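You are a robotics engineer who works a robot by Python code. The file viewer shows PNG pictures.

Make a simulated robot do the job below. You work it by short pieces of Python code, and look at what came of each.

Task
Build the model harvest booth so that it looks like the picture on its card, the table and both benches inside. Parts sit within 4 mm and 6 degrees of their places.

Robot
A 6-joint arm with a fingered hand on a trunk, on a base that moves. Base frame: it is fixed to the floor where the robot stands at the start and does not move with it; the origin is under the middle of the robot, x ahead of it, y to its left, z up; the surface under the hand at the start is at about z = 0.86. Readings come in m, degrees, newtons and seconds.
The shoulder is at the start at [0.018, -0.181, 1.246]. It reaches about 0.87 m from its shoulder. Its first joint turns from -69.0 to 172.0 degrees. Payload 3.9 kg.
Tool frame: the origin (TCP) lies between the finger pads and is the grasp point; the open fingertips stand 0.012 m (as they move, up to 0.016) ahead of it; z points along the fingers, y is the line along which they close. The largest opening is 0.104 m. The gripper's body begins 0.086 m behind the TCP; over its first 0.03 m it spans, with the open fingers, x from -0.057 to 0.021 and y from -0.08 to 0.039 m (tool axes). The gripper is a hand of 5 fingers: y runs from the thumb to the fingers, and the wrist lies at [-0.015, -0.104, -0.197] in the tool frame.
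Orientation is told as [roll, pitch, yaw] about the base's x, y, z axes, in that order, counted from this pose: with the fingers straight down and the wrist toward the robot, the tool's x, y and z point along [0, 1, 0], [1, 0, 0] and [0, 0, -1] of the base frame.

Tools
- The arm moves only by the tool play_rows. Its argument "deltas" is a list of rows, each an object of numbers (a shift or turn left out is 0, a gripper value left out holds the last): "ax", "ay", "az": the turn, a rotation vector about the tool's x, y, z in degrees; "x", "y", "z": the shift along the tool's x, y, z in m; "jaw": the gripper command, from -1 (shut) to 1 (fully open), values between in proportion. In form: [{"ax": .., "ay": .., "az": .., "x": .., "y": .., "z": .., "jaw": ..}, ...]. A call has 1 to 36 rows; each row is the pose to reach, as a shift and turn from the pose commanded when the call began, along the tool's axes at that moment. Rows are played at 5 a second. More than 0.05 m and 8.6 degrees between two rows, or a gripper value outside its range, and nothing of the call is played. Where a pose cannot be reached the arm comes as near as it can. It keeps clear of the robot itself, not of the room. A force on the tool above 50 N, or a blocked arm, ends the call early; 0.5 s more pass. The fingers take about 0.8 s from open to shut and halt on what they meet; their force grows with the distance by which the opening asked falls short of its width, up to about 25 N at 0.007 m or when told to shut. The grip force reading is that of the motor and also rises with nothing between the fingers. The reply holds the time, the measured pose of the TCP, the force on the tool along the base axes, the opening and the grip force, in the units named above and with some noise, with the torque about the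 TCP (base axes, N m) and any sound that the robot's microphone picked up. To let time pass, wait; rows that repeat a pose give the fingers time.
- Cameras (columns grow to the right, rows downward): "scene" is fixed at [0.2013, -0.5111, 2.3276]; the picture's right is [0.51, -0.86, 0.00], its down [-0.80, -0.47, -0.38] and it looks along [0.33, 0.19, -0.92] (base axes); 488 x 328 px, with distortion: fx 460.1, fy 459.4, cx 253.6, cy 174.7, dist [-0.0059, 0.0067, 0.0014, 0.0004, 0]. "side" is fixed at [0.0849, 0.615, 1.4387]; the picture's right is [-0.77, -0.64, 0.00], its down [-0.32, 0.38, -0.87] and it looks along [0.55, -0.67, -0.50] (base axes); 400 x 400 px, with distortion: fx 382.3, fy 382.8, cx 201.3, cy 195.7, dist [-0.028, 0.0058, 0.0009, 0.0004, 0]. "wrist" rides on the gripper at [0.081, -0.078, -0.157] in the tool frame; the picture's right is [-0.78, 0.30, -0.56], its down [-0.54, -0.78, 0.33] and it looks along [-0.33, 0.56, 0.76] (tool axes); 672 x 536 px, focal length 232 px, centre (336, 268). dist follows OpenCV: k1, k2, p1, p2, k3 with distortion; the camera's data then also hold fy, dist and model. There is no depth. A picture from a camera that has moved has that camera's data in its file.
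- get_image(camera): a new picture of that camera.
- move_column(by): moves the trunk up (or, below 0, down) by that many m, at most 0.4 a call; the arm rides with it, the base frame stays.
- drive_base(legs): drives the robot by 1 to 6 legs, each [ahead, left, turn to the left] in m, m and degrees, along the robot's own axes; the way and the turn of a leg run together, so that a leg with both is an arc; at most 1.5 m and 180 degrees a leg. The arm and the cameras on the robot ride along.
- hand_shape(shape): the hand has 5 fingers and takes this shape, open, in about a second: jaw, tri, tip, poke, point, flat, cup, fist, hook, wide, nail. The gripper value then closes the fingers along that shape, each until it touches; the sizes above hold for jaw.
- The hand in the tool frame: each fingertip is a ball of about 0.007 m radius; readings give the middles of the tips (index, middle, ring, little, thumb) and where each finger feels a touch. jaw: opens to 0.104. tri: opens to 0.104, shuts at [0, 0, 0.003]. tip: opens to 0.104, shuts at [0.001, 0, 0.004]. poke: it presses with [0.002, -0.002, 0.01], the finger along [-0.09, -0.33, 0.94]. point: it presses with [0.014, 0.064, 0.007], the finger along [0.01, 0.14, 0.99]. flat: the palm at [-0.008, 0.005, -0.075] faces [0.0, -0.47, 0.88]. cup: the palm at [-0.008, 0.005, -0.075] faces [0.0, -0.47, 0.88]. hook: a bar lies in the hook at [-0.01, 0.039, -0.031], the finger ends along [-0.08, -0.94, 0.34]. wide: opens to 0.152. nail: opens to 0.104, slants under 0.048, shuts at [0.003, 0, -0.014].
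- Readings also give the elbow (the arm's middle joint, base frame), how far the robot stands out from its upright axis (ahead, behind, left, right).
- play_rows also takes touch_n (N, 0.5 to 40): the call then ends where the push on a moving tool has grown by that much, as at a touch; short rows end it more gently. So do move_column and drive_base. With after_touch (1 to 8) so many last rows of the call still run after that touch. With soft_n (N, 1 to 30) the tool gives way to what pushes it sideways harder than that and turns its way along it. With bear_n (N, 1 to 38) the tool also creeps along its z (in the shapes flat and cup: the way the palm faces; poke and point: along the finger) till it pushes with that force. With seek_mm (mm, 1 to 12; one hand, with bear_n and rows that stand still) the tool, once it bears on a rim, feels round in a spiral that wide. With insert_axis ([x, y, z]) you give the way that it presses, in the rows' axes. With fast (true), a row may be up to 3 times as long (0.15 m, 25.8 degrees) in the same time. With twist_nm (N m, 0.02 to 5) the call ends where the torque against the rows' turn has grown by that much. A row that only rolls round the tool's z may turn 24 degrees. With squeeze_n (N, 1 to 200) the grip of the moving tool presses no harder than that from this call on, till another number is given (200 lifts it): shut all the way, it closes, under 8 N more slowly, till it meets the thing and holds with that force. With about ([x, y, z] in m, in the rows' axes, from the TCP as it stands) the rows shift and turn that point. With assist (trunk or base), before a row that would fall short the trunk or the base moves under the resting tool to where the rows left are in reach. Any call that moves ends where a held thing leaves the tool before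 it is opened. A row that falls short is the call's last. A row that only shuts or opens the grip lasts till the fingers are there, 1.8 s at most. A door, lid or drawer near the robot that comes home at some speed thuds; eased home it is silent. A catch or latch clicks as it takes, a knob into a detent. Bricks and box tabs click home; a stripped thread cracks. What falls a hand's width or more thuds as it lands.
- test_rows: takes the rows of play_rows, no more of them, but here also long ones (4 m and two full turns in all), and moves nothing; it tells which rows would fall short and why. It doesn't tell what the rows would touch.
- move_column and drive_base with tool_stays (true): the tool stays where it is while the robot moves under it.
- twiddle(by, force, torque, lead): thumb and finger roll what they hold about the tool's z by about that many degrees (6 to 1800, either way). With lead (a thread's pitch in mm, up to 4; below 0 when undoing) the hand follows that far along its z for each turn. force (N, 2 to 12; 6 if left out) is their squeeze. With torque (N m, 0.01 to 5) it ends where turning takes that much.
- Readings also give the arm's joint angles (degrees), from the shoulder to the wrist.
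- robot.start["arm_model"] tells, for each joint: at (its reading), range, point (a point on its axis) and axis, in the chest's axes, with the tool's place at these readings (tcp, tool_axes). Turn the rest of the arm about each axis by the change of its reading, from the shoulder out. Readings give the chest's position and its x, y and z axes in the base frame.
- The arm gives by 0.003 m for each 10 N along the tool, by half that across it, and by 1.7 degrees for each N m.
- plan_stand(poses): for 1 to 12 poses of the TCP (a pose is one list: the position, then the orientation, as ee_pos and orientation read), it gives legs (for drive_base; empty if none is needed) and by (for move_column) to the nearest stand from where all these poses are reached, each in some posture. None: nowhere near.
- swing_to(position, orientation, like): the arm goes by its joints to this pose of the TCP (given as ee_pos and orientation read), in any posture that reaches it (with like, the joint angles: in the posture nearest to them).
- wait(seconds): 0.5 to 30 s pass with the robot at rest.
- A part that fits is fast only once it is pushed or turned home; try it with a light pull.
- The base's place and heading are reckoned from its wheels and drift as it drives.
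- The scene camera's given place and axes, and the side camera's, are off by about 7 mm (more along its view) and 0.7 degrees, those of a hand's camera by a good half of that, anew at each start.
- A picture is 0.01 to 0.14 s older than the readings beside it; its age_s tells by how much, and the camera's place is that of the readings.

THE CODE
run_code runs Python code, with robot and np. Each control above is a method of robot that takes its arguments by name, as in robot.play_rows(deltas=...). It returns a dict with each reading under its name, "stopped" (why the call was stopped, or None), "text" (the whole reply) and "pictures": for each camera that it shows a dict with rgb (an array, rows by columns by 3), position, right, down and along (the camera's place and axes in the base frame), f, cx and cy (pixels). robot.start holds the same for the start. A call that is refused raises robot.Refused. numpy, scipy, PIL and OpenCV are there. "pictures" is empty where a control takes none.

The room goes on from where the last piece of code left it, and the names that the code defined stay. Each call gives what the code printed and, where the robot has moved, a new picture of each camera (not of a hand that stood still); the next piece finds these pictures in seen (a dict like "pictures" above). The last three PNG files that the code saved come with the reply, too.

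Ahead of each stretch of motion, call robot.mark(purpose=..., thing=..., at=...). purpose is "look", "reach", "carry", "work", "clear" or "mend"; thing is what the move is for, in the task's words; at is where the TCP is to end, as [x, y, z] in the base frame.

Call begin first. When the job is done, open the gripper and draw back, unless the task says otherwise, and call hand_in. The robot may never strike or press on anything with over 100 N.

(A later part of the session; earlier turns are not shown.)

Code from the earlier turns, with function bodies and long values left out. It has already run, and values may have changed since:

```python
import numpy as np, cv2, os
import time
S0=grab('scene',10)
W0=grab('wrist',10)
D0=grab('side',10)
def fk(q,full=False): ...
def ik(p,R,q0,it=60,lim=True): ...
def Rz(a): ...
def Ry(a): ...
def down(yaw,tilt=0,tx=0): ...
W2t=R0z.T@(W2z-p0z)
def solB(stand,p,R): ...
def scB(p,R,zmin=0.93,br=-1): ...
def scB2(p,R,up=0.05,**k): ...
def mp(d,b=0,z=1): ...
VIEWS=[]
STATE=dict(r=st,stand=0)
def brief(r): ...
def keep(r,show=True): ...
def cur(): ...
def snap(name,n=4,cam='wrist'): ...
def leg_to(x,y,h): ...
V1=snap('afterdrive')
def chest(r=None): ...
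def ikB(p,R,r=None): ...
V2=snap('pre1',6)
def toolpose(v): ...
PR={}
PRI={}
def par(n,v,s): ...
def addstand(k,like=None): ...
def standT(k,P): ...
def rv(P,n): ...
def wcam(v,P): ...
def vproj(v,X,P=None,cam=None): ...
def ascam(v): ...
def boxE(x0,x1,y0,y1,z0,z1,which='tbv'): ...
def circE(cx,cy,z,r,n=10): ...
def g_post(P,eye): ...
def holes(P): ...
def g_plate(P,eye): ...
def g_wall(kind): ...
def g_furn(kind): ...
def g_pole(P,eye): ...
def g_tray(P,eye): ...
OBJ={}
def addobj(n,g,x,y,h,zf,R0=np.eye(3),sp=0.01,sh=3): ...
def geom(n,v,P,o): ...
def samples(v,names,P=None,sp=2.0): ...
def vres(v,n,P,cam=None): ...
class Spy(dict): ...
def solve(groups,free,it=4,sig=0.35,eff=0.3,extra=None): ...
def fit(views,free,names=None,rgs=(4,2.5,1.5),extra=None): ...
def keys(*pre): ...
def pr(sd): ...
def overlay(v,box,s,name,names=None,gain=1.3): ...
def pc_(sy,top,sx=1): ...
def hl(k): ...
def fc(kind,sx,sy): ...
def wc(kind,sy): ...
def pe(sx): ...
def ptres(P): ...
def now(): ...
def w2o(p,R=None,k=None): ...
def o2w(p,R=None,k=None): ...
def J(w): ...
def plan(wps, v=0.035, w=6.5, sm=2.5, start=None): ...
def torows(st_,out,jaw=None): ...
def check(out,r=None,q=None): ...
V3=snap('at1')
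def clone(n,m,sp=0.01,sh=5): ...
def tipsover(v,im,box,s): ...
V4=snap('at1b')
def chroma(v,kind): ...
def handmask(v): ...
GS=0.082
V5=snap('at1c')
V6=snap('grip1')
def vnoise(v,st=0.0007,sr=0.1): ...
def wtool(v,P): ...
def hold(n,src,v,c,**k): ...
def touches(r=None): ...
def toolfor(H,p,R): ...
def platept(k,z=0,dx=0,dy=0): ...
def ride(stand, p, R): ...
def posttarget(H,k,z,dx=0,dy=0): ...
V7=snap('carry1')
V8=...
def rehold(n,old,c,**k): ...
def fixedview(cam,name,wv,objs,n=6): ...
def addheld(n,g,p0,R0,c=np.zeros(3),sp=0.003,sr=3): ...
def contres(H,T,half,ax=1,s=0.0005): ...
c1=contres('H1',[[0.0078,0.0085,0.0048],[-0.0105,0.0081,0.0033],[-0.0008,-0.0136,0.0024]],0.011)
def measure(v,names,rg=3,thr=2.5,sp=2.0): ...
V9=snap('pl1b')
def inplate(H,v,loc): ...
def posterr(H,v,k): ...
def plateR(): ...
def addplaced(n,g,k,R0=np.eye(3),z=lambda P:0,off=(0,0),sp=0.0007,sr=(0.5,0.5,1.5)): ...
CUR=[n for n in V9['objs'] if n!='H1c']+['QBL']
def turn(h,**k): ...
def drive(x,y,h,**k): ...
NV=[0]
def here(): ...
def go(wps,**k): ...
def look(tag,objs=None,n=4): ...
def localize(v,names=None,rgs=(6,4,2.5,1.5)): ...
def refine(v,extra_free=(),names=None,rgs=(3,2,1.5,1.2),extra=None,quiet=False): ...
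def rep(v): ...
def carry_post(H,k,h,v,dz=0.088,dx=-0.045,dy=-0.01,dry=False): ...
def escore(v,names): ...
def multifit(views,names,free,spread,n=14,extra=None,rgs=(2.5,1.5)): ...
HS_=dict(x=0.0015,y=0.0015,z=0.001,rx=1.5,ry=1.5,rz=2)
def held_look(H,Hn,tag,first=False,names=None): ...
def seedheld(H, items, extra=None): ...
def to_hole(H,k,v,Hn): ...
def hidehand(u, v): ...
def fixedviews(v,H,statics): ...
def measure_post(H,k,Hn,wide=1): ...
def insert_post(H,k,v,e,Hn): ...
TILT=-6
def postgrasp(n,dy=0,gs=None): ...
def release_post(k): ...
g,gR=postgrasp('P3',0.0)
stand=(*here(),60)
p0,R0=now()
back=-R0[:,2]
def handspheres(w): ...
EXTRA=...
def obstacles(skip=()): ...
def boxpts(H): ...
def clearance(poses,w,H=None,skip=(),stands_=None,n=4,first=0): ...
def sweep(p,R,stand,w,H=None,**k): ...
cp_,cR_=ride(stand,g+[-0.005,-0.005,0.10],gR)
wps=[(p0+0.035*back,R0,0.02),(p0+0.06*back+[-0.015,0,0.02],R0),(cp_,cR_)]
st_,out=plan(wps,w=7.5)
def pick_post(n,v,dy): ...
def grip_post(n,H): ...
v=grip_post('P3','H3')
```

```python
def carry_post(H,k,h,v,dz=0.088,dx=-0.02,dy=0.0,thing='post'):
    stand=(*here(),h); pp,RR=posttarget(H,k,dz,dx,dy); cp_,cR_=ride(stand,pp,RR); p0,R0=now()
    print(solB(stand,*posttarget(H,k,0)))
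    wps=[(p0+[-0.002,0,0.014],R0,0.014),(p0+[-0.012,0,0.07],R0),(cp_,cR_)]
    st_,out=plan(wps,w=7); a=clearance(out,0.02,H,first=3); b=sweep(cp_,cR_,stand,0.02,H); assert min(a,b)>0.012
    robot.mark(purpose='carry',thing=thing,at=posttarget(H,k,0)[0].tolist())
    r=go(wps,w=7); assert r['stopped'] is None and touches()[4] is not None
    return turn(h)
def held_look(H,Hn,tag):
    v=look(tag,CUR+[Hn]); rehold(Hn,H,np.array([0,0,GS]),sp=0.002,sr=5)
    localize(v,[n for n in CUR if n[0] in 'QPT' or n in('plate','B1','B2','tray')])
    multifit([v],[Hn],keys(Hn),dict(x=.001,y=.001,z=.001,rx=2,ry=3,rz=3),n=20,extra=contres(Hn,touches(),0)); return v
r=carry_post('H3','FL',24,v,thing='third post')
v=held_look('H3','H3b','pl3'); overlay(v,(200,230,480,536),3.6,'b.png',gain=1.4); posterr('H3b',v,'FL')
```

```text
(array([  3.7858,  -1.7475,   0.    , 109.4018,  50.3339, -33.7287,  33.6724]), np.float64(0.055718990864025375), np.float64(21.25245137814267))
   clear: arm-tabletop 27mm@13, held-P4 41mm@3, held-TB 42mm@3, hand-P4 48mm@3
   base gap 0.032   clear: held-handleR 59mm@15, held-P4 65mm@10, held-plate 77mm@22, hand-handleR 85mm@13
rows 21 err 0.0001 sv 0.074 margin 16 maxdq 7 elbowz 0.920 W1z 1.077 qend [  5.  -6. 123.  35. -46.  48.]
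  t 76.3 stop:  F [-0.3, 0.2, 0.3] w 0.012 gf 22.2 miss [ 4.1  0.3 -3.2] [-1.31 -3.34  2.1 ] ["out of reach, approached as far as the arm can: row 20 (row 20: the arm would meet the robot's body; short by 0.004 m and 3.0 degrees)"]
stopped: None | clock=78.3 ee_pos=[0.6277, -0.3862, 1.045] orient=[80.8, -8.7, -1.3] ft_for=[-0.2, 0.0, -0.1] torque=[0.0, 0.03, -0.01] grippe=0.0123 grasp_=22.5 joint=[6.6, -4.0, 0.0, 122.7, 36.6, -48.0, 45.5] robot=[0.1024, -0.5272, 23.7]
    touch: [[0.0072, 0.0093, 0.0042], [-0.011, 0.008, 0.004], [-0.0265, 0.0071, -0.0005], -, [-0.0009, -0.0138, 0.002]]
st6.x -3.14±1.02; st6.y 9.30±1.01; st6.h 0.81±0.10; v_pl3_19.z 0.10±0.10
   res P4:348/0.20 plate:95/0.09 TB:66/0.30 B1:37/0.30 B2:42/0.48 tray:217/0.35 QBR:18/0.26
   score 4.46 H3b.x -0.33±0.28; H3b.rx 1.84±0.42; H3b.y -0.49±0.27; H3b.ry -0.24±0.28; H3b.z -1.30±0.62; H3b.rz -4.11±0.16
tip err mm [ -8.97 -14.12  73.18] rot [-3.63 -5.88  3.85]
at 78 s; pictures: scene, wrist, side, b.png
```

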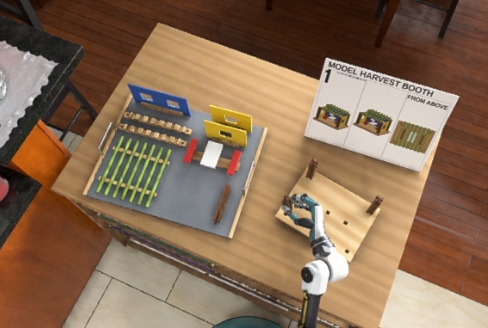

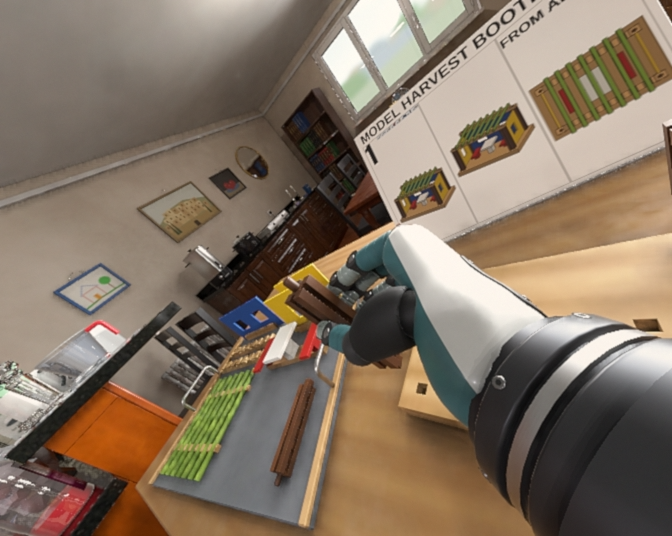

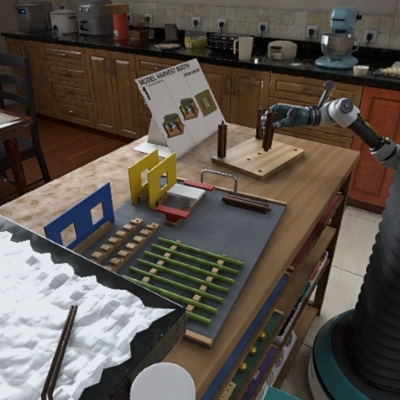

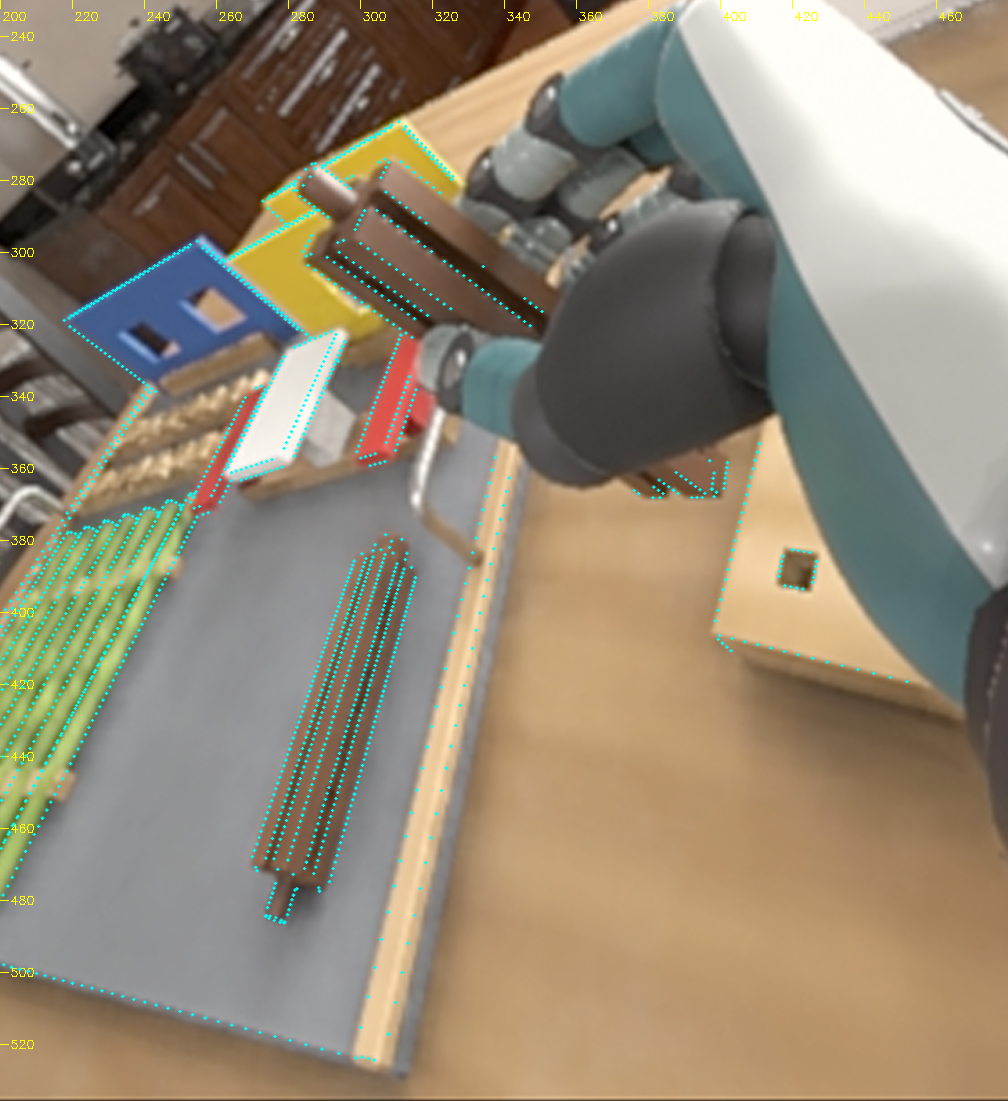

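```python
def testpath(wps,view=None,**k):
    st_,out=plan(wps,start=w2o(*wtool(view,PR)) if view is not None else None,**k); check(out)
    t=robot.test_rows(deltas=torows(st_,out)[:36])['text'].split('\nfingertips')[0]; print('   test:',t); return t.startswith('every row')
tp,tR=posttarget('H3b','FL',0.0113+0.005); tp2,_=posttarget('H3b','FL',-0.008)
testpath([(tp+[0,0,0.022],tR),(tp,tR,0.012),(tp2,tR)],view=v,v=0.025,w=5)
for h in (24,28,32,36): print(h,solB((*here(),h),tp,tR))
```

```text
rows 8 err 0.0001 sv 0.058 margin 19 maxdq 3 elbowz 0.917 W1z 0.996 qend [  4.  -3. 108.  45. -34.  40.]
   test: would fall short: row 2, 3, 4, 5, 7, 8 (row 2: the arm would meet the robot's body; short by 0.008 m and 1.0 degrees; the last pose is in reach with the trunk moved by -0.05 m; with assist the robot looks for a place from which the rows are in reach)
24 (array([  4.6577,  -4.2904,   0.    , 111.5712,  40.8889, -36.6228,  43.7603]), np.float64(0.06395904572182148), np.float64(18.709649073266206))
28 (array([  2.0532,   0.4657,   0.    , 113.5509,  38.3542, -32.5879,  50.2269]), np.float64(0.061641908506924914), np.float64(23.465683541042974))
32 (array([ -0.9574,   5.3108,   0.    , 115.1511,  34.3738, -28.1684,  58.0632]), np.float64(0.05964736139122242), np.float64(28.31080670901532))
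36 (array([ -4.409 ,  10.1934,   0.    , 116.1633,  28.0814, -23.3154,  68.1115]), np.float64(0.058083149942797), np.float64(27.836701917296452))
at 78 s; pictures: scene, wrist, side
```

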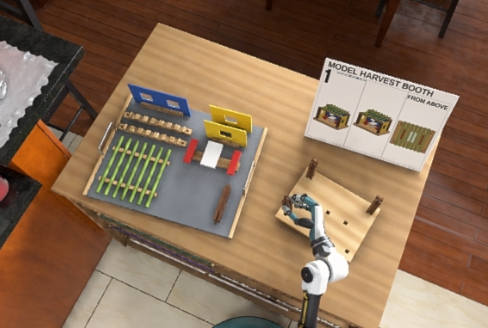

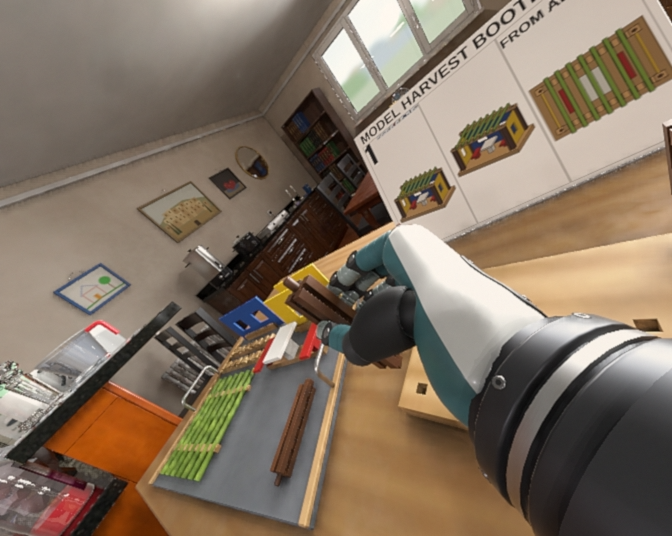

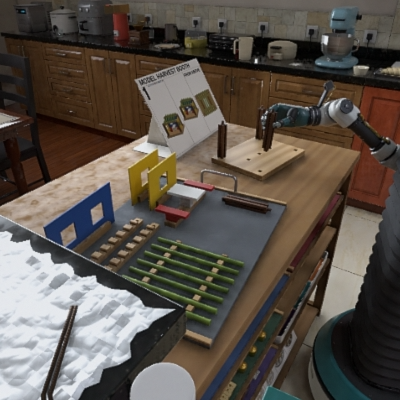

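```python
_go2=go
def go(wps,force=False,**k):
    if not k.get('dry'):
        kk={a:k[a] for a in ('v','w','sm') if a in k}; view=k.get('view')
        st_,out=plan(wps,start=w2o(*wtool(view,PR)) if view is not None else None,**kk)
        t=robot.test_rows(deltas=torows(st_,out,k.get('jaw'))[:36])['text'].split('\nfingertips')[0]
        if not t.startswith('every row') and not force: raise RuntimeError(t)
    return _go2(wps,**k)
r=turn(32,tool_stays=True)
v=held_look('H3b','H3c','pl3'); posterr('H3c',v,'FL')
def hover_post(H,k,v,Hn):
    tp,tR=posttarget(H,k,0.0113+0.005)
    go([(tp+[0,0,0.022],tR),(tp,tR,0.01)],v=0.022,w=4,view=v)
    return measure_post(H,k,Hn)
v,e=hover_post('H3c','FL',v,'H3d')
```

```text
stopped: None | clock=80.0 ee_pos=[0.6283, -0.3888, 1.0455] orient=[81.0, -8.8, -1.5] ft_for=[0.4, -0.5, 0.2] torque=[0.0, 0.01, -0.03] grippe=0.0124 grasp_=22.3 joint=[0.0, 8.9, 0.0, 126.6, 31.1, -37.9, 60.7] robot=[0.1007, -0.5254, 32.0]
    touch: [[0.0051, 0.0094, 0.0041], [-0.0106, 0.0091, 0.0032], [-0.0273, 0.0055, 0.0015], -, [-0.0005, -0.0126, 0.0021]]
st7.x -2.73±1.02; st7.y 8.79±1.01; st7.h 0.71±0.10; v_pl3_20.z -0.69±0.12
   res P4:349/0.20 plate:93/0.20 TB:66/0.41 B1:37/0.21 B2:42/0.47 tray:225/0.41 QBR:22/0.86
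   score 4.58 H3c.x -1.26±0.24; H3c.rx 0.06±0.39; H3c.y 0.77±0.26; H3c.ry -1.93±0.27; H3c.z 1.16±0.57; H3c.rz 3.49±0.15
tip err mm [-13.23 -17.89  72.74] rot [-5.37 -2.55  3.13]
rows 7 err 0.0001 sv 0.050 margin 19 maxdq 4 elbowz 0.917 W1z 0.997 qend [ -1.   7. 114.  41. -24.  52.]
  t 81.9 stop:  F [0.2, -0.4, 0.2] w 0.0118 gf 21.6 miss [ 1.3 -1.9 -1.6] [-0.01 -0.14 -0.16] []
ov_21 dp [-0.2  0.9  1. ] dr [-0.15  0.36  0.05]
   score 4.51 H3d.x 0.09±0.23; H3d.rx 0.98±0.43; H3d.y 0.28±0.26; H3d.ry 0.62±0.29; H3d.z 0.03±0.56; H3d.rz -0.86±0.16
tip err mm [ 2.42 -0.38  4.61] rot [ 0.31 -0.6   0.98]
   res plate:110/0.16 QBL:94/0.89 QBR:35/0.07 H3d:169/0.22
tip err mm [ 2.53 -0.21  4.48] rot [ 0.22 -0.56  1.09]
[[0.0062, 0.0083, 0.0042], [-0.0104, 0.0086, 0.0028], [-0.0272, 0.0072, -0.0002], None, [0.0006, -0.0131, 0.002]]
at 82 s; pictures: scene, wrist, side, a.png
```

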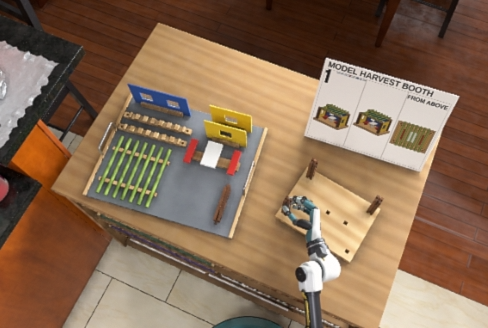

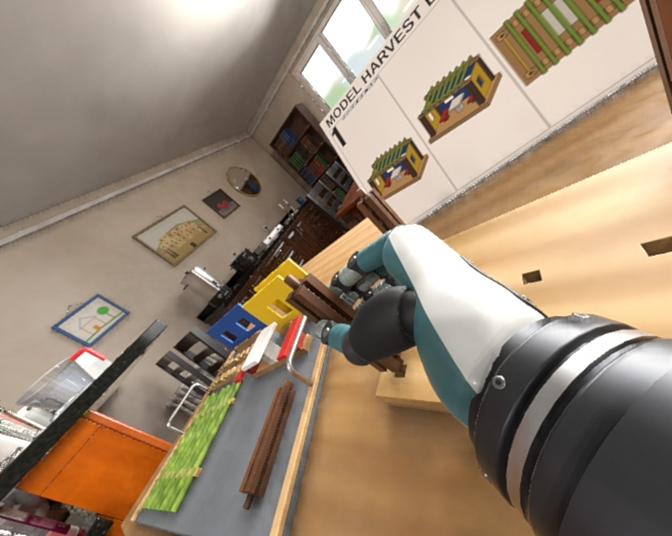

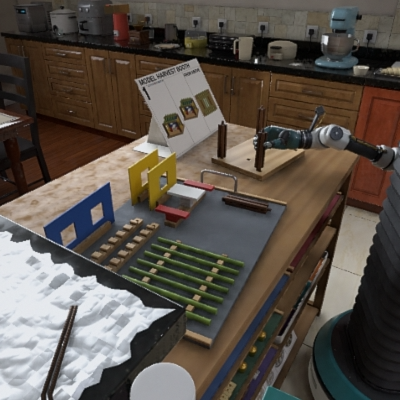

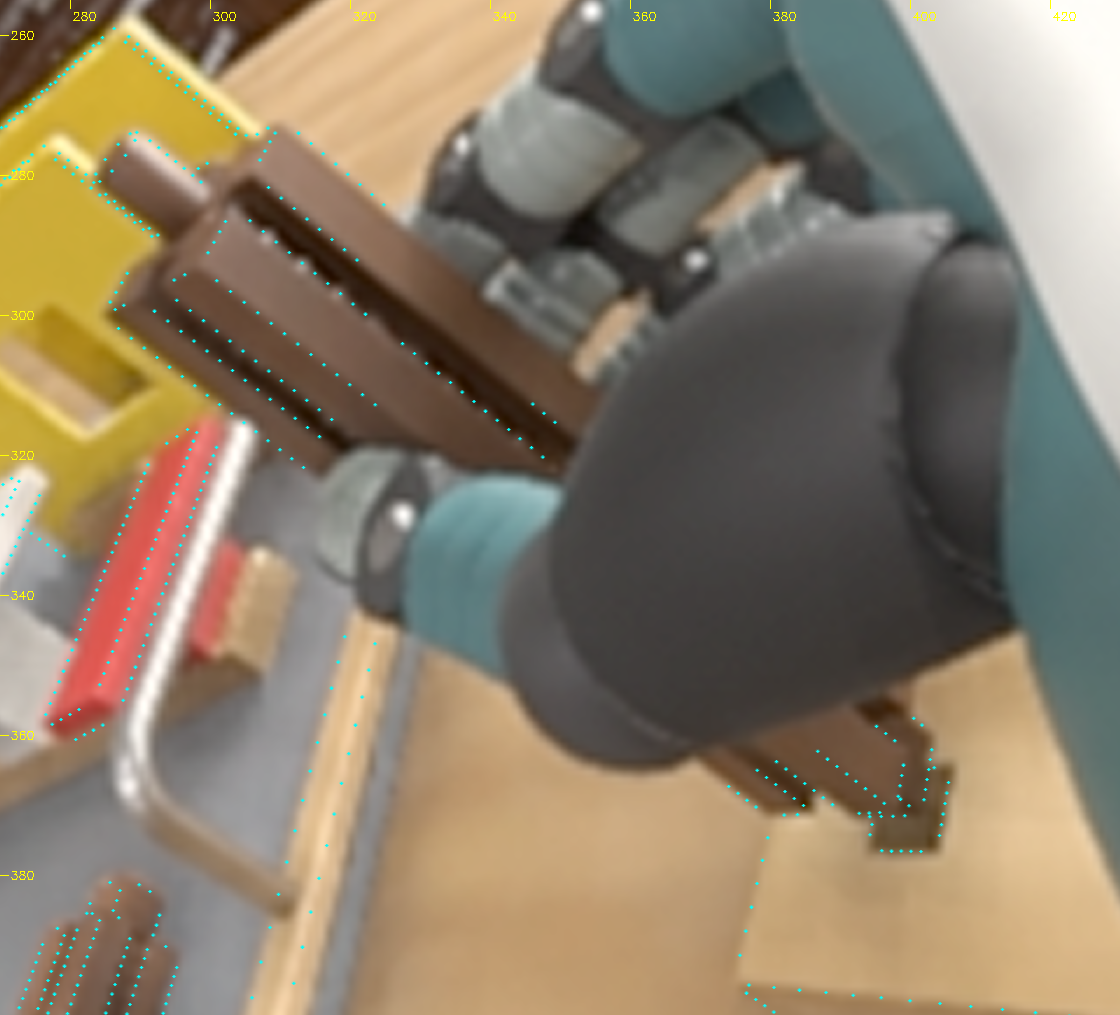

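```python
v,e=insert_post('H3d','FL',v,e,'H3e')
```

```text
rows 7 err 0.0001 sv 0.043 margin 30 maxdq 1 elbowz 0.917 W1z 0.980 qend [ -2.   7. 111.  46. -21.  47.]
  t 83.2 stop: stopped in row 4: the force on the tool changed by as much as was aske F [0.4, -0.3, 0.2] w 0.0118 gf 22.4 miss [-0.1  0.3 19.5] [ 0.04 -0.25  0.03] []
ov_24 dp [ 0.2 -0.6  0.5] dr [-0.09  0.24 -0.04]
   score 4.59 H3e.x 0.05±0.23; H3e.rx 0.34±0.43; H3e.y 0.25±0.25; H3e.ry -1.34±0.28; H3e.z 0.39±0.55; H3e.rz 0.68±0.16
tip err mm [-0.88 -2.12  1.74] rot [-1.16  0.19  1.23]
   res plate:111/0.14 QBL:99/0.91 QBR:41/0.05 H3e:171/0.24
tip err mm [-0.79 -2.03  1.72] rot [-1.13  0.16  1.21]
[[0.0057, 0.0103, 0.0048], [-0.0101, 0.008, 0.0024], [-0.0267, 0.0071, 0.0001], None, [0.0, -0.0124, 0.0019]]
at 83 s; pictures: scene, wrist, side, a.png
```

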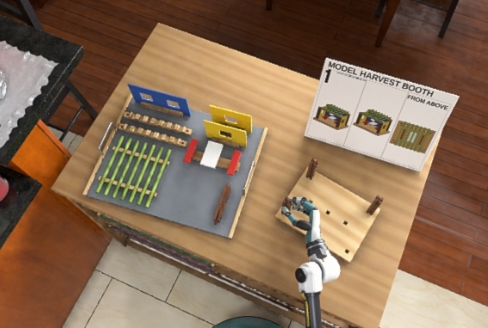

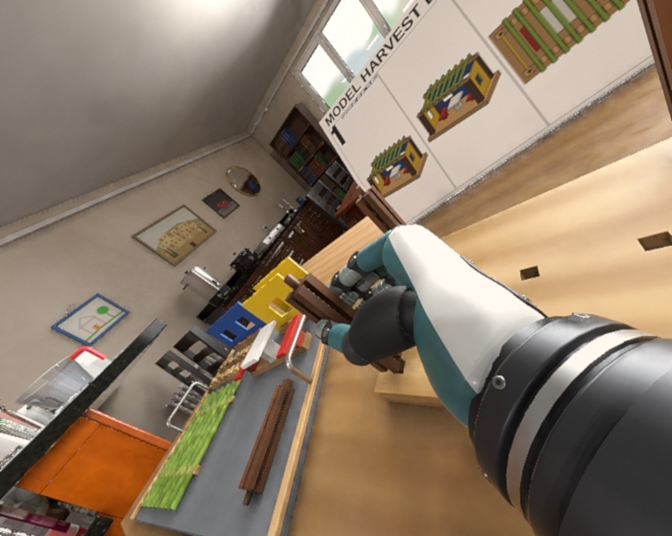

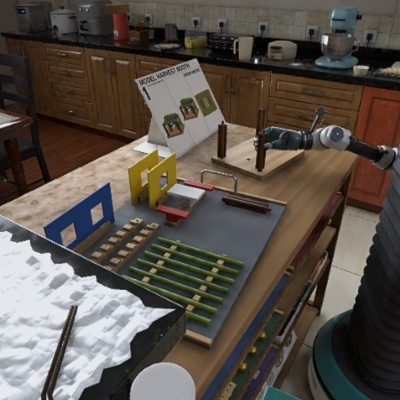

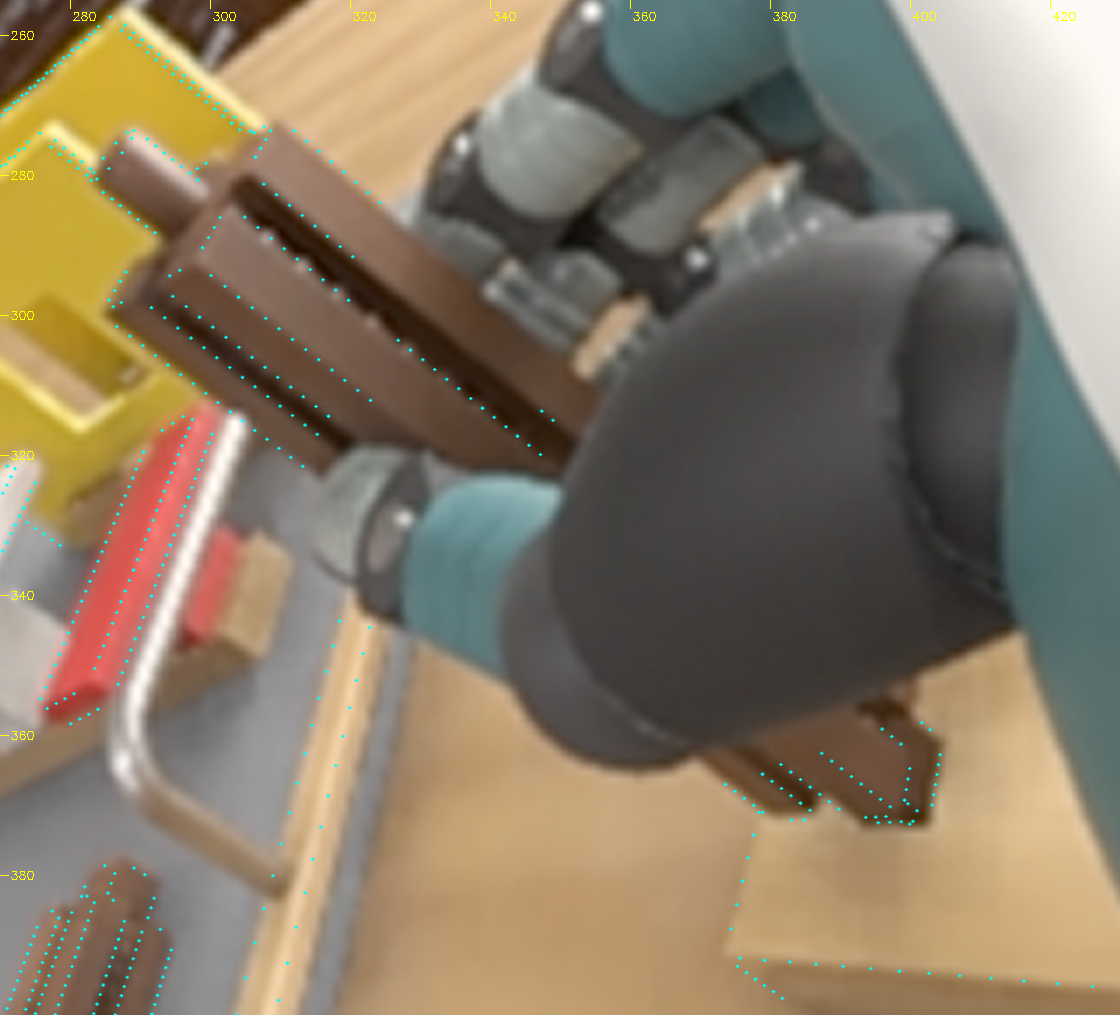

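```python
def insert_post(H,k,v,e,Hn):
    p0,R0=w2o(*wtool(v,PR)); d=plateR()@np.array([-e[0],-e[1],0]); h=e[2]
    r=go([(p0+d+[0,0,-max(h-0.002,0.0)],R0,0.002),(p0+d+[0,0,-h-0.0113-0.007],R0,0.0035)],sm=0.8,view=v,touch_n=4)
    return measure_post(H,k,Hn)
v,e=insert_post('H3e','FL',v,e*[0.9,0.85,1],'H3f')
```

```text
rows 8 err 0.0000 sv 0.044 margin 30 maxdq 1 elbowz 0.916 W1z 0.980 qend [ -2.   7. 111.  46. -21.  47.]
  t 84.7 stop: stopped in row 5: the force on the tool changed by as much as was aske F [-0.7, -0.4, -0.1] w 0.0105 gf 21.9 miss [-2.1  1.6 16.2] [ 0.12 -0.38 -0.09] []
ov_27 dp [ 0.4 -0.4  0.1] dr [-0.13  0.32  0.03]
   score 4.42 H3f.x -0.44±0.25; H3f.rx -1.04±0.42; H3f.y -0.35±0.27; H3f.ry -1.63±0.37; H3f.z -0.54±0.59; H3f.rz -0.67±0.19
tip err mm [-1.08 -2.23 -2.42] rot [-2.67 -0.56 -0.01]
   res plate:107/0.17 QBL:106/0.75 QBR:35/0.06 H3f:171/0.22
tip err mm [-1.03 -2.13 -2.46] rot [-2.64 -0.58 -0.  ]
[[0.0061, 0.0091, 0.0046], [-0.0116, 0.0083, 0.0037], [-0.0267, 0.0067, 0.0], None, [0.0001, -0.0131, 0.0033]]
at 85 s; pictures: scene, wrist, side, a.png
```

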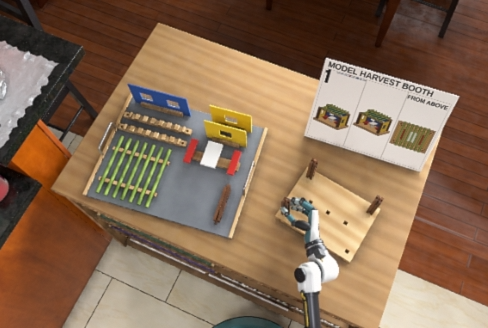

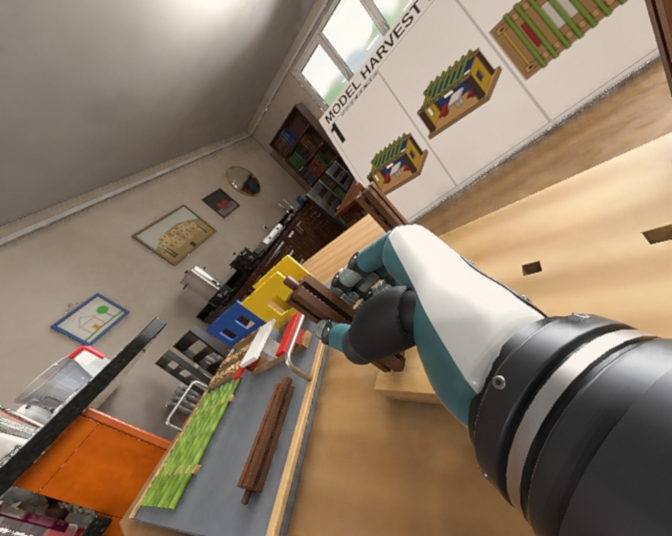

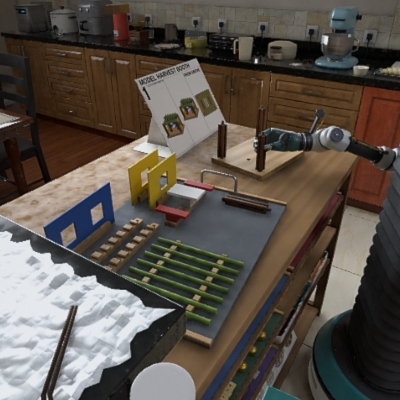

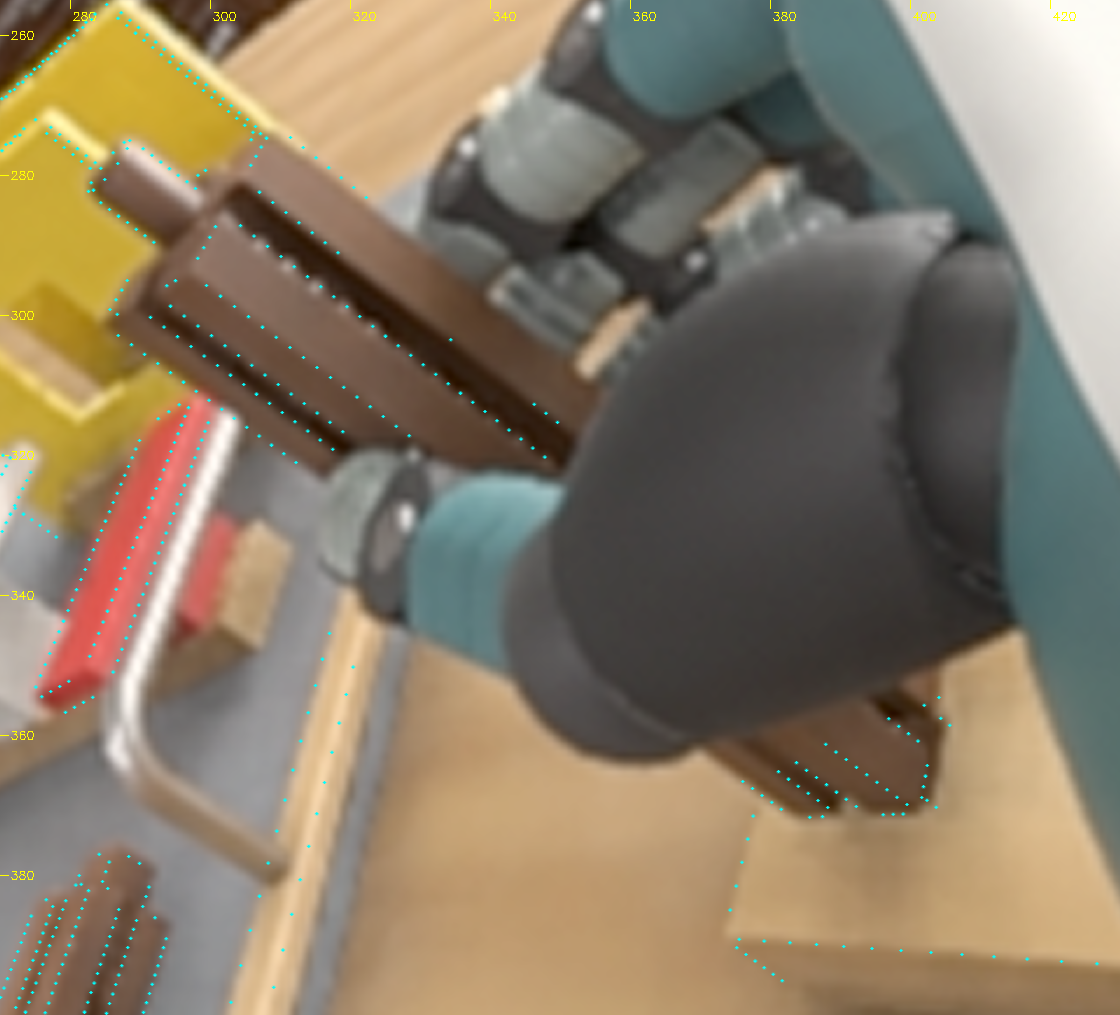

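```python
p0,R0=w2o(*wtool(v,PR)); d=plateR()@np.array([0.0005,-0.0025,0])
r=go([(p0+d+[0,0,-0.001],R0,0.002),(p0+d+[0,0,-0.016],R0,0.003)],sm=0.8,view=v,touch_n=6)
v,e=measure_post('H3f','FL','H3g')
```

```text
rows 7 err 0.0000 sv 0.044 margin 29 maxdq 1 elbowz 0.916 W1z 0.980 qend [ -2.   7. 112.  46. -21.  47.]
  t 86.6 stop: stopped in row 7: the force on the tool changed by as much as was aske F [0.1, -1.2, 2.2] w 0.0111 gf 21.9 miss [ 1.2 -0.6  8.5] [ 0.67 -0.65  0.03] []
ov_30 dp [ 0.2 -0.7 -0.5] dr [-0.13  0.08  0.14]
   score 4.61 H3g.x -0.22±0.25; H3g.rx -1.07±0.41; H3g.y 0.04±0.26; H3g.ry 1.29±0.34; H3g.z 0.17±0.56; H3g.rz 1.49±0.18
tip err mm [ -0.39  -2.48 -10.78] rot [-0.63  0.28 -0.84]
   res plate:100/0.12 QBL:108/0.71 QBR:40/0.11 H3g:171/0.22
tip err mm [ -0.38  -2.47 -10.81] rot [-0.69  0.31 -0.81]
[[0.0025, 0.0092, 0.0039], [-0.0114, 0.0075, 0.003], [-0.0265, 0.0056, -0.0002], None, [-0.0014, -0.0127, 0.0023]]
at 87 s; pictures: scene, wrist, side, a.png
```

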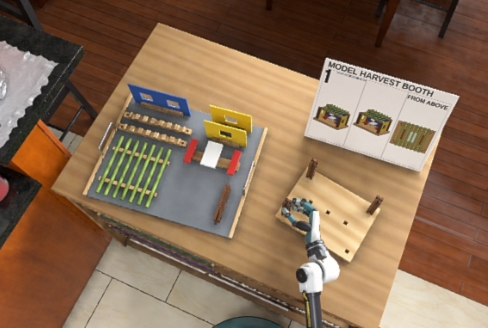

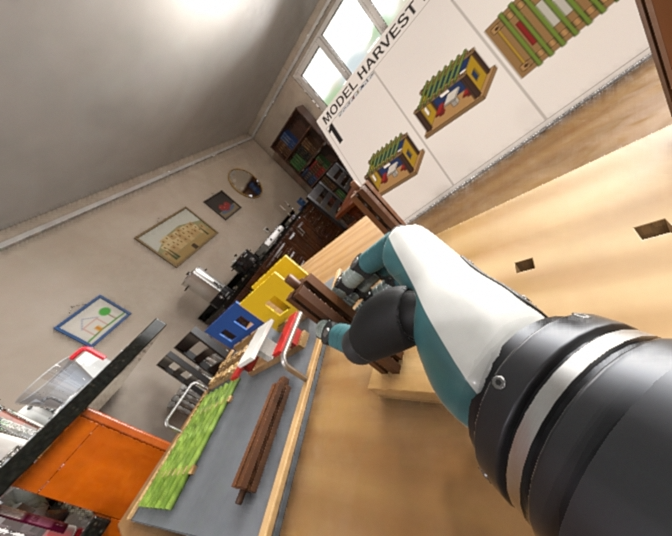

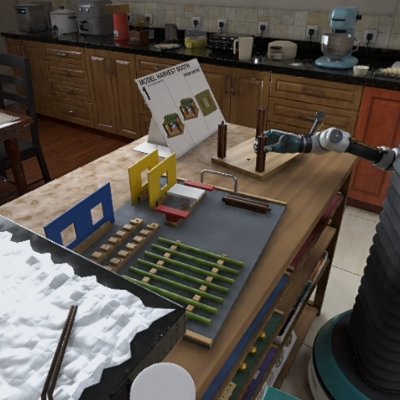

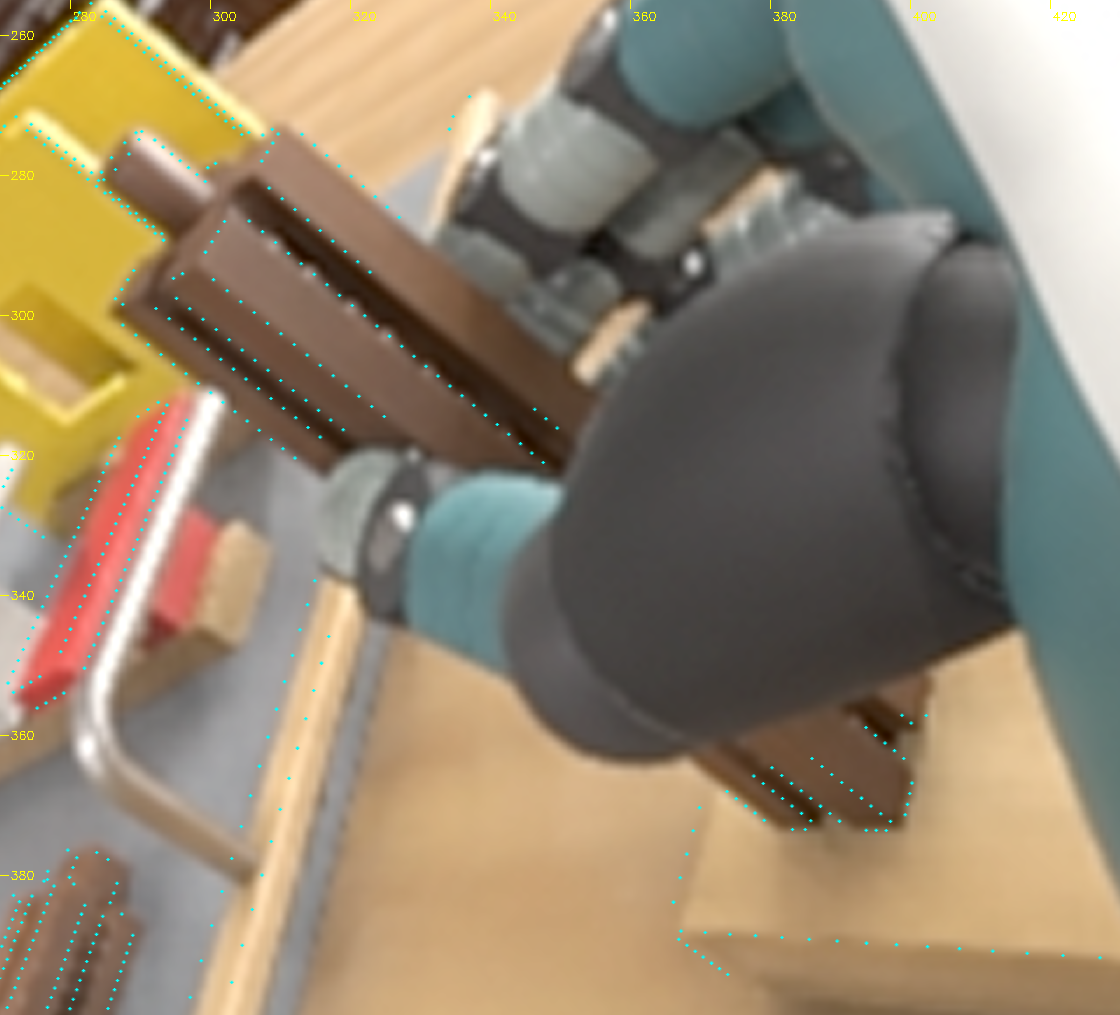

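```python
v=release_post('FL')
def platecheck():
    out=[]
    for cam in ('side','scene'):
        NV[0]+=1; u=fixedview(cam,cam+str(NV[0]),v,[n for n in CUR if n[0]=='Q' or n=='plate'],n=6); hidehand(u,v); out.append(u)
    sv={k:PR[k] for k in keys('plate')}; sd=fit(out,['plate.x','plate.y','plate.h'],names=['plate'],rgs=(2,1.5)); print('plate shift',[(k,round((PR[k]-sv[k])*(1 if k[-1]=='h' else 1e3),2)) for k in sd]); PR.update(sv); return out
F=platecheck(); overlay(F[1],(270,150,390,270),8,'a.png')
g,gR=postgrasp('P4',0.0); 
for h in (50,55,60): print(h,solB((*here(),h),g,gR),solB((*here(),h),g+[0,0,0.1],gR))
for h in (-10,0,10,20): print(h,solB((*here(),h),*posttarget('H3g','FR',0)))
```

```text
rel_33 dp [-0.3 -0.5 -1.2] dr [-0.2   0.23  0.14]
   score 4.51 QFL.x -0.14±0.21; QFL.y 0.05±0.38; QFL.z 0.72±0.23; QFL.rx -0.35±0.29; QFL.ry 0.57±0.17; QFL.rz -0.48±0.35
   res plate:106/0.13 QBL:119/0.92 QBR:43/0.07 QFL:229/0.19
plate shift [('plate.x', np.float64(0.15)), ('plate.y', np.float64(0.01)), ('plate.h', np.float64(0.02))]
50 (array([ 28.9233,  -6.2981,   0.    ,  94.9647,  19.3514, -93.6137, -47.5636]), np.float64(0.09889951760011005), np.float64(16.701905103578273)) (array([  37.5158,   -6.9658,    0.    ,  101.6468,   19.6617, -107.6784,  -41.5571]), np.float64(0.08647458932663954), np.float64(7.32163298565375))
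55 (array([ 25.7411,   0.6682,   0.    ,  99.9232,  23.8665, -93.2395, -42.3908]), np.float64(0.09410849243603855), np.float64(21.760522943643196)) (array([  34.6733,    0.8739,    0.    ,  106.7708,   25.3015, -107.6377,  -35.7974]), np.float64(0.08031948597785783), np.float64(7.362343696913925))
60 (array([ 21.8289,   8.5598,   0.    , 104.677 ,  28.9493, -91.6151, -36.3739]), np.float64(0.08823323508371113), np.float64(23.384889800523624)) (array([  31.005 ,   10.0566,    0.    ,  111.7805,   32.0038, -106.0419,  -28.9243]), np.float64(0.07357085541679716), np.float64(8.958143851435594))
-10 (array([ 17.9658,   0.8978,   0.    ,  91.8346,  82.5061, -59.7215,  12.592 ]), np.float64(0.06864146022049915), np.float64(23.897848855155267))
0 (array([ 10.8303,  14.2975,   0.    ,  99.3492,  90.8968, -48.1764,  15.5096]), np.float64(0.05815871519955299), np.float64(37.29748761290082))
10 (array([  1.1916,  30.8498,   0.    , 105.1302, 105.5567, -32.2899,  12.9912]), np.float64(0.03935145236254108), np.float64(38.869833617616095))
20 (array([-10.5798,  53.1944,   0.    , 102.1727, 161.5083, -20.2504, -27.3688]), np.float64(0.03546885483074599), np.float64(2.4916802796916784))
at 88 s; pictures: scene, wrist, side, a.png
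```

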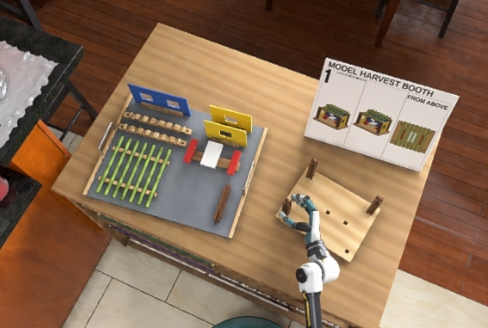

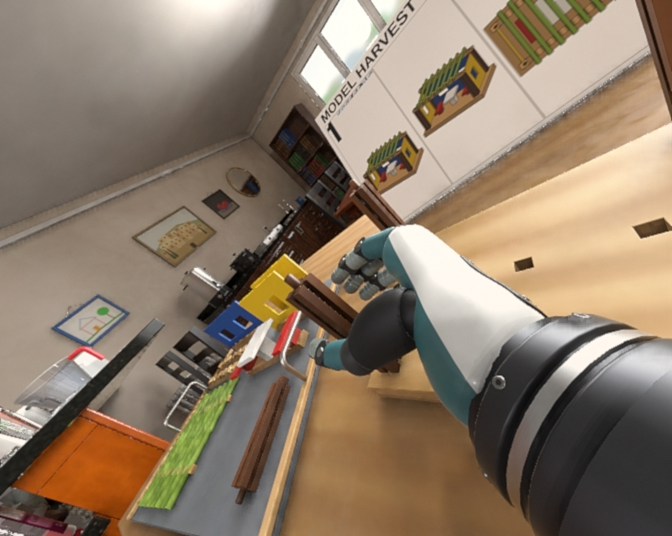

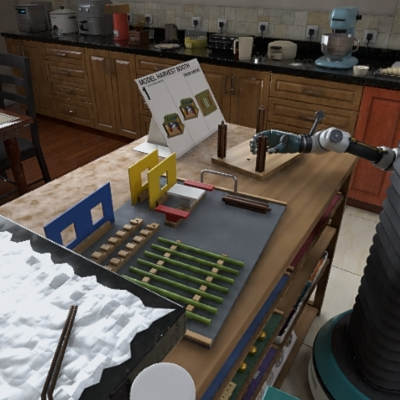

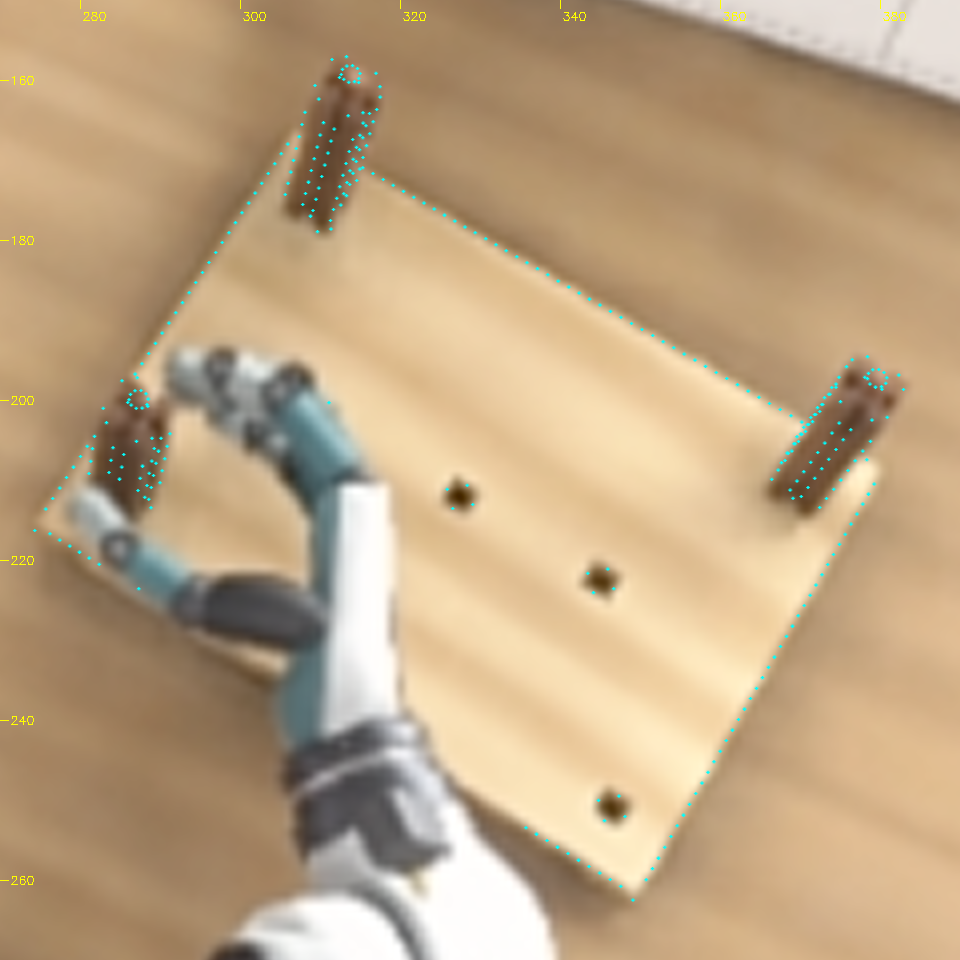

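```python
def globalfit(views,fixed=(),rgs=(1.5,1.5)):
    for u in views:
        u['skip']=list(set(u.get('skip',[]))|{n for n in u['objs'] if n[0]=='H' or n=='P1b'})
    used=set()
    for u in views:
        for n in u['objs']:
            if n not in u['skip']: used|=set(keys(n))
        if 'nz' in u: used|=set(keys(u['nz']))
        if u['stand'] and u['cam']=='wrist': used|=set(keys('st%d'%u['stand']))
    free=[k for k in PR if (k in used or k.split('.')[0] in('wrist','scene','side','z','post','plate','tab','ben','pole','tray','yel','blue','wall','beam')) and k not in fixed]
    return fit(views,free,rgs=rgs,extra=lambda P:np.r_[c1(P)*0])
for u in (W0,V1,V2,V3,V4,V5,V6,V7,V8,V9):
    for a in 'xyz': PRI[u['nz']+'.'+a]=(0,0.001)
GV=[S0,D0]+[u for u in VIEWS if u['cam']=='wrist' and 'nz' in u and u['name'].split('_')[0] in('start','afterdrive','pre1','at1b','at1c','carry1','pl1','pl1b','rel1','pre2','hov','pl2','rel','pre3','pl3','ov')]
print(len(GV)); t=time.time(); sd=globalfit(GV); print(time.time()-t)
pr({k:sd[k] for k in keys('wrist','z','plate','QBL','QBR','QFL','post','tab','ben')})
print(np.array([[PR[u['nz']+'.'+a]*(1e3 if len(a)==1 else 1) for a in('x','y','z','rx','ry','rz')] for u in GV[2:]]).round(2))
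rep(v)
```

```text
27
41.11726951599121
wrist.x 1.72±0.39; wrist.rx -0.05±0.04; wrist.y -1.56±1.12; wrist.ry 0.09±0.02; wrist.z -3.75±0.47; wrist.rz -0.03±0.03; wrist.f 0.82±0.56; post.w 21.79±0.02; post.g 4.85±0.02; post.L 119.71±0.11; post.tw 11.63±0.10; post.tl 11.20±0.11; post.pw 7.70±0.05; post.pl 11.31±0.05; plate.hx 160.16±0.13; plate.hy 230.20±0.15; plate.m 66.13±0.06; plate.Lx 210.45±0.16; plate.Ly 280.32±0.19; plate.t 16.00±3.00; plate.hw 11.87±0.03; tab.L 89.86±0.18; tab.W 51.79±0.11; tab.t 7.76±0.05; tab.H 45.00±10.00; ben.L 89.08±0.18; ben.W 22.72±0.07; ben.t 7.34±0.06; ben.H 28.00±10.00; z.tray 868.17±0.27; z.plate 879.12±0.29; z.tab 927.15±0.28; z.ben 908.70±0.27; z.pole 874.92±0.30; plate.x 720.68±1.41; plate.y -485.13±1.08; plate.h -2.47±0.10; QBL.x 0.20±0.15; QBL.y 1.96±0.27; QBL.z -0.39±0.13; QBL.rx -0.29±0.16; QBL.ry 0.44±0.08; QBL.rz -0.70±0.21; QBR.x 0.77±0.24; QBR.y 1.46±0.13; QBR.z -0.63±0.21; QBR.rx 0.00±0.05; QBR.ry 0.30±0.13; QBR.rz -0.36±0.22; QFL.x 0.01±0.22; QFL.y -0.33±0.38; QFL.z 0.62±0.22; QFL.rx -0.16±0.28; QFL.ry 0.42±0.17; QFL.rz -0.33±0.35
[[ 0.25  0.44 -1.07  0.1  -0.01 -0.01]
 [-0.52  0.8   0.01 -0.05 -0.01 -0.06]
 [ 0.73  0.13 -0.37 -0.05  0.02  0.01]
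 [-0.16 -0.27  0.27 -0.02 -0.08  0.02]
 [ 0.42  0.43  0.6   0.05 -0.1   0.07]
 [-0.46 -1.09  2.5  -0.   -0.07 -0.02]
 [ 0.4   0.27 -0.7   0.12 -0.01 -0.04]
 [ 0.63  0.02 -0.8  -0.04 -0.04  0.01]
 [-0.66 -0.19 -0.31  0.   -0.22  0.07]
 [ 0.35  0.64 -0.05  0.   -0.08  0.02]
 [-0.62 -1.14 -0.18  0.02 -0.01 -0.03]
 [ 0.44 -0.77 -0.27  0.21 -0.01 -0.1 ]
 [-0.26 -0.31 -0.34  0.09 -0.01  0.04]
 [-0.42 -0.04 -0.65  0.05  0.03  0.03]
 [-0.5  -0.19 -0.52  0.   -0.1  -0.02]
 [-0.34  1.06 -0.29  0.1  -0.04  0.05]
 [ 0.19 -0.1   0.35 -0.09 -0.12 -0.05]
 [-1.84  0.27 -0.58  0.02 -0.08  0.06]
 [-0.01 -0.    0.3  -0.08  0.02 -0.  ]
 [ 0.22  1.17 -1.08 -0.08 -0.01 -0.06]
 [-0.4   1.01  0.71 -0.02  0.13  0.04]
 [ 0.01 -0.55  0.26  0.05  0.02 -0.05]
 [ 0.09 -0.32  0.08  0.02  0.13  0.04]
 [-0.27 -0.01  1.02  0.06  0.14 -0.02]
 [-0.45 -0.16 -1.06 -0.08  0.07  0.06]]
   res P4:413/0.21 plate:108/0.12 YN:85/0.28 YF:73/0.25 BW:61/0.61 TB:71/0.19 B1:16/0.26 B2:68/0.21 tray:198/0.54 QBL:121/0.41 QBR:45/0.06 QFL:235/0.19
at 88 s; pictures: none, as the robot has not moved
```

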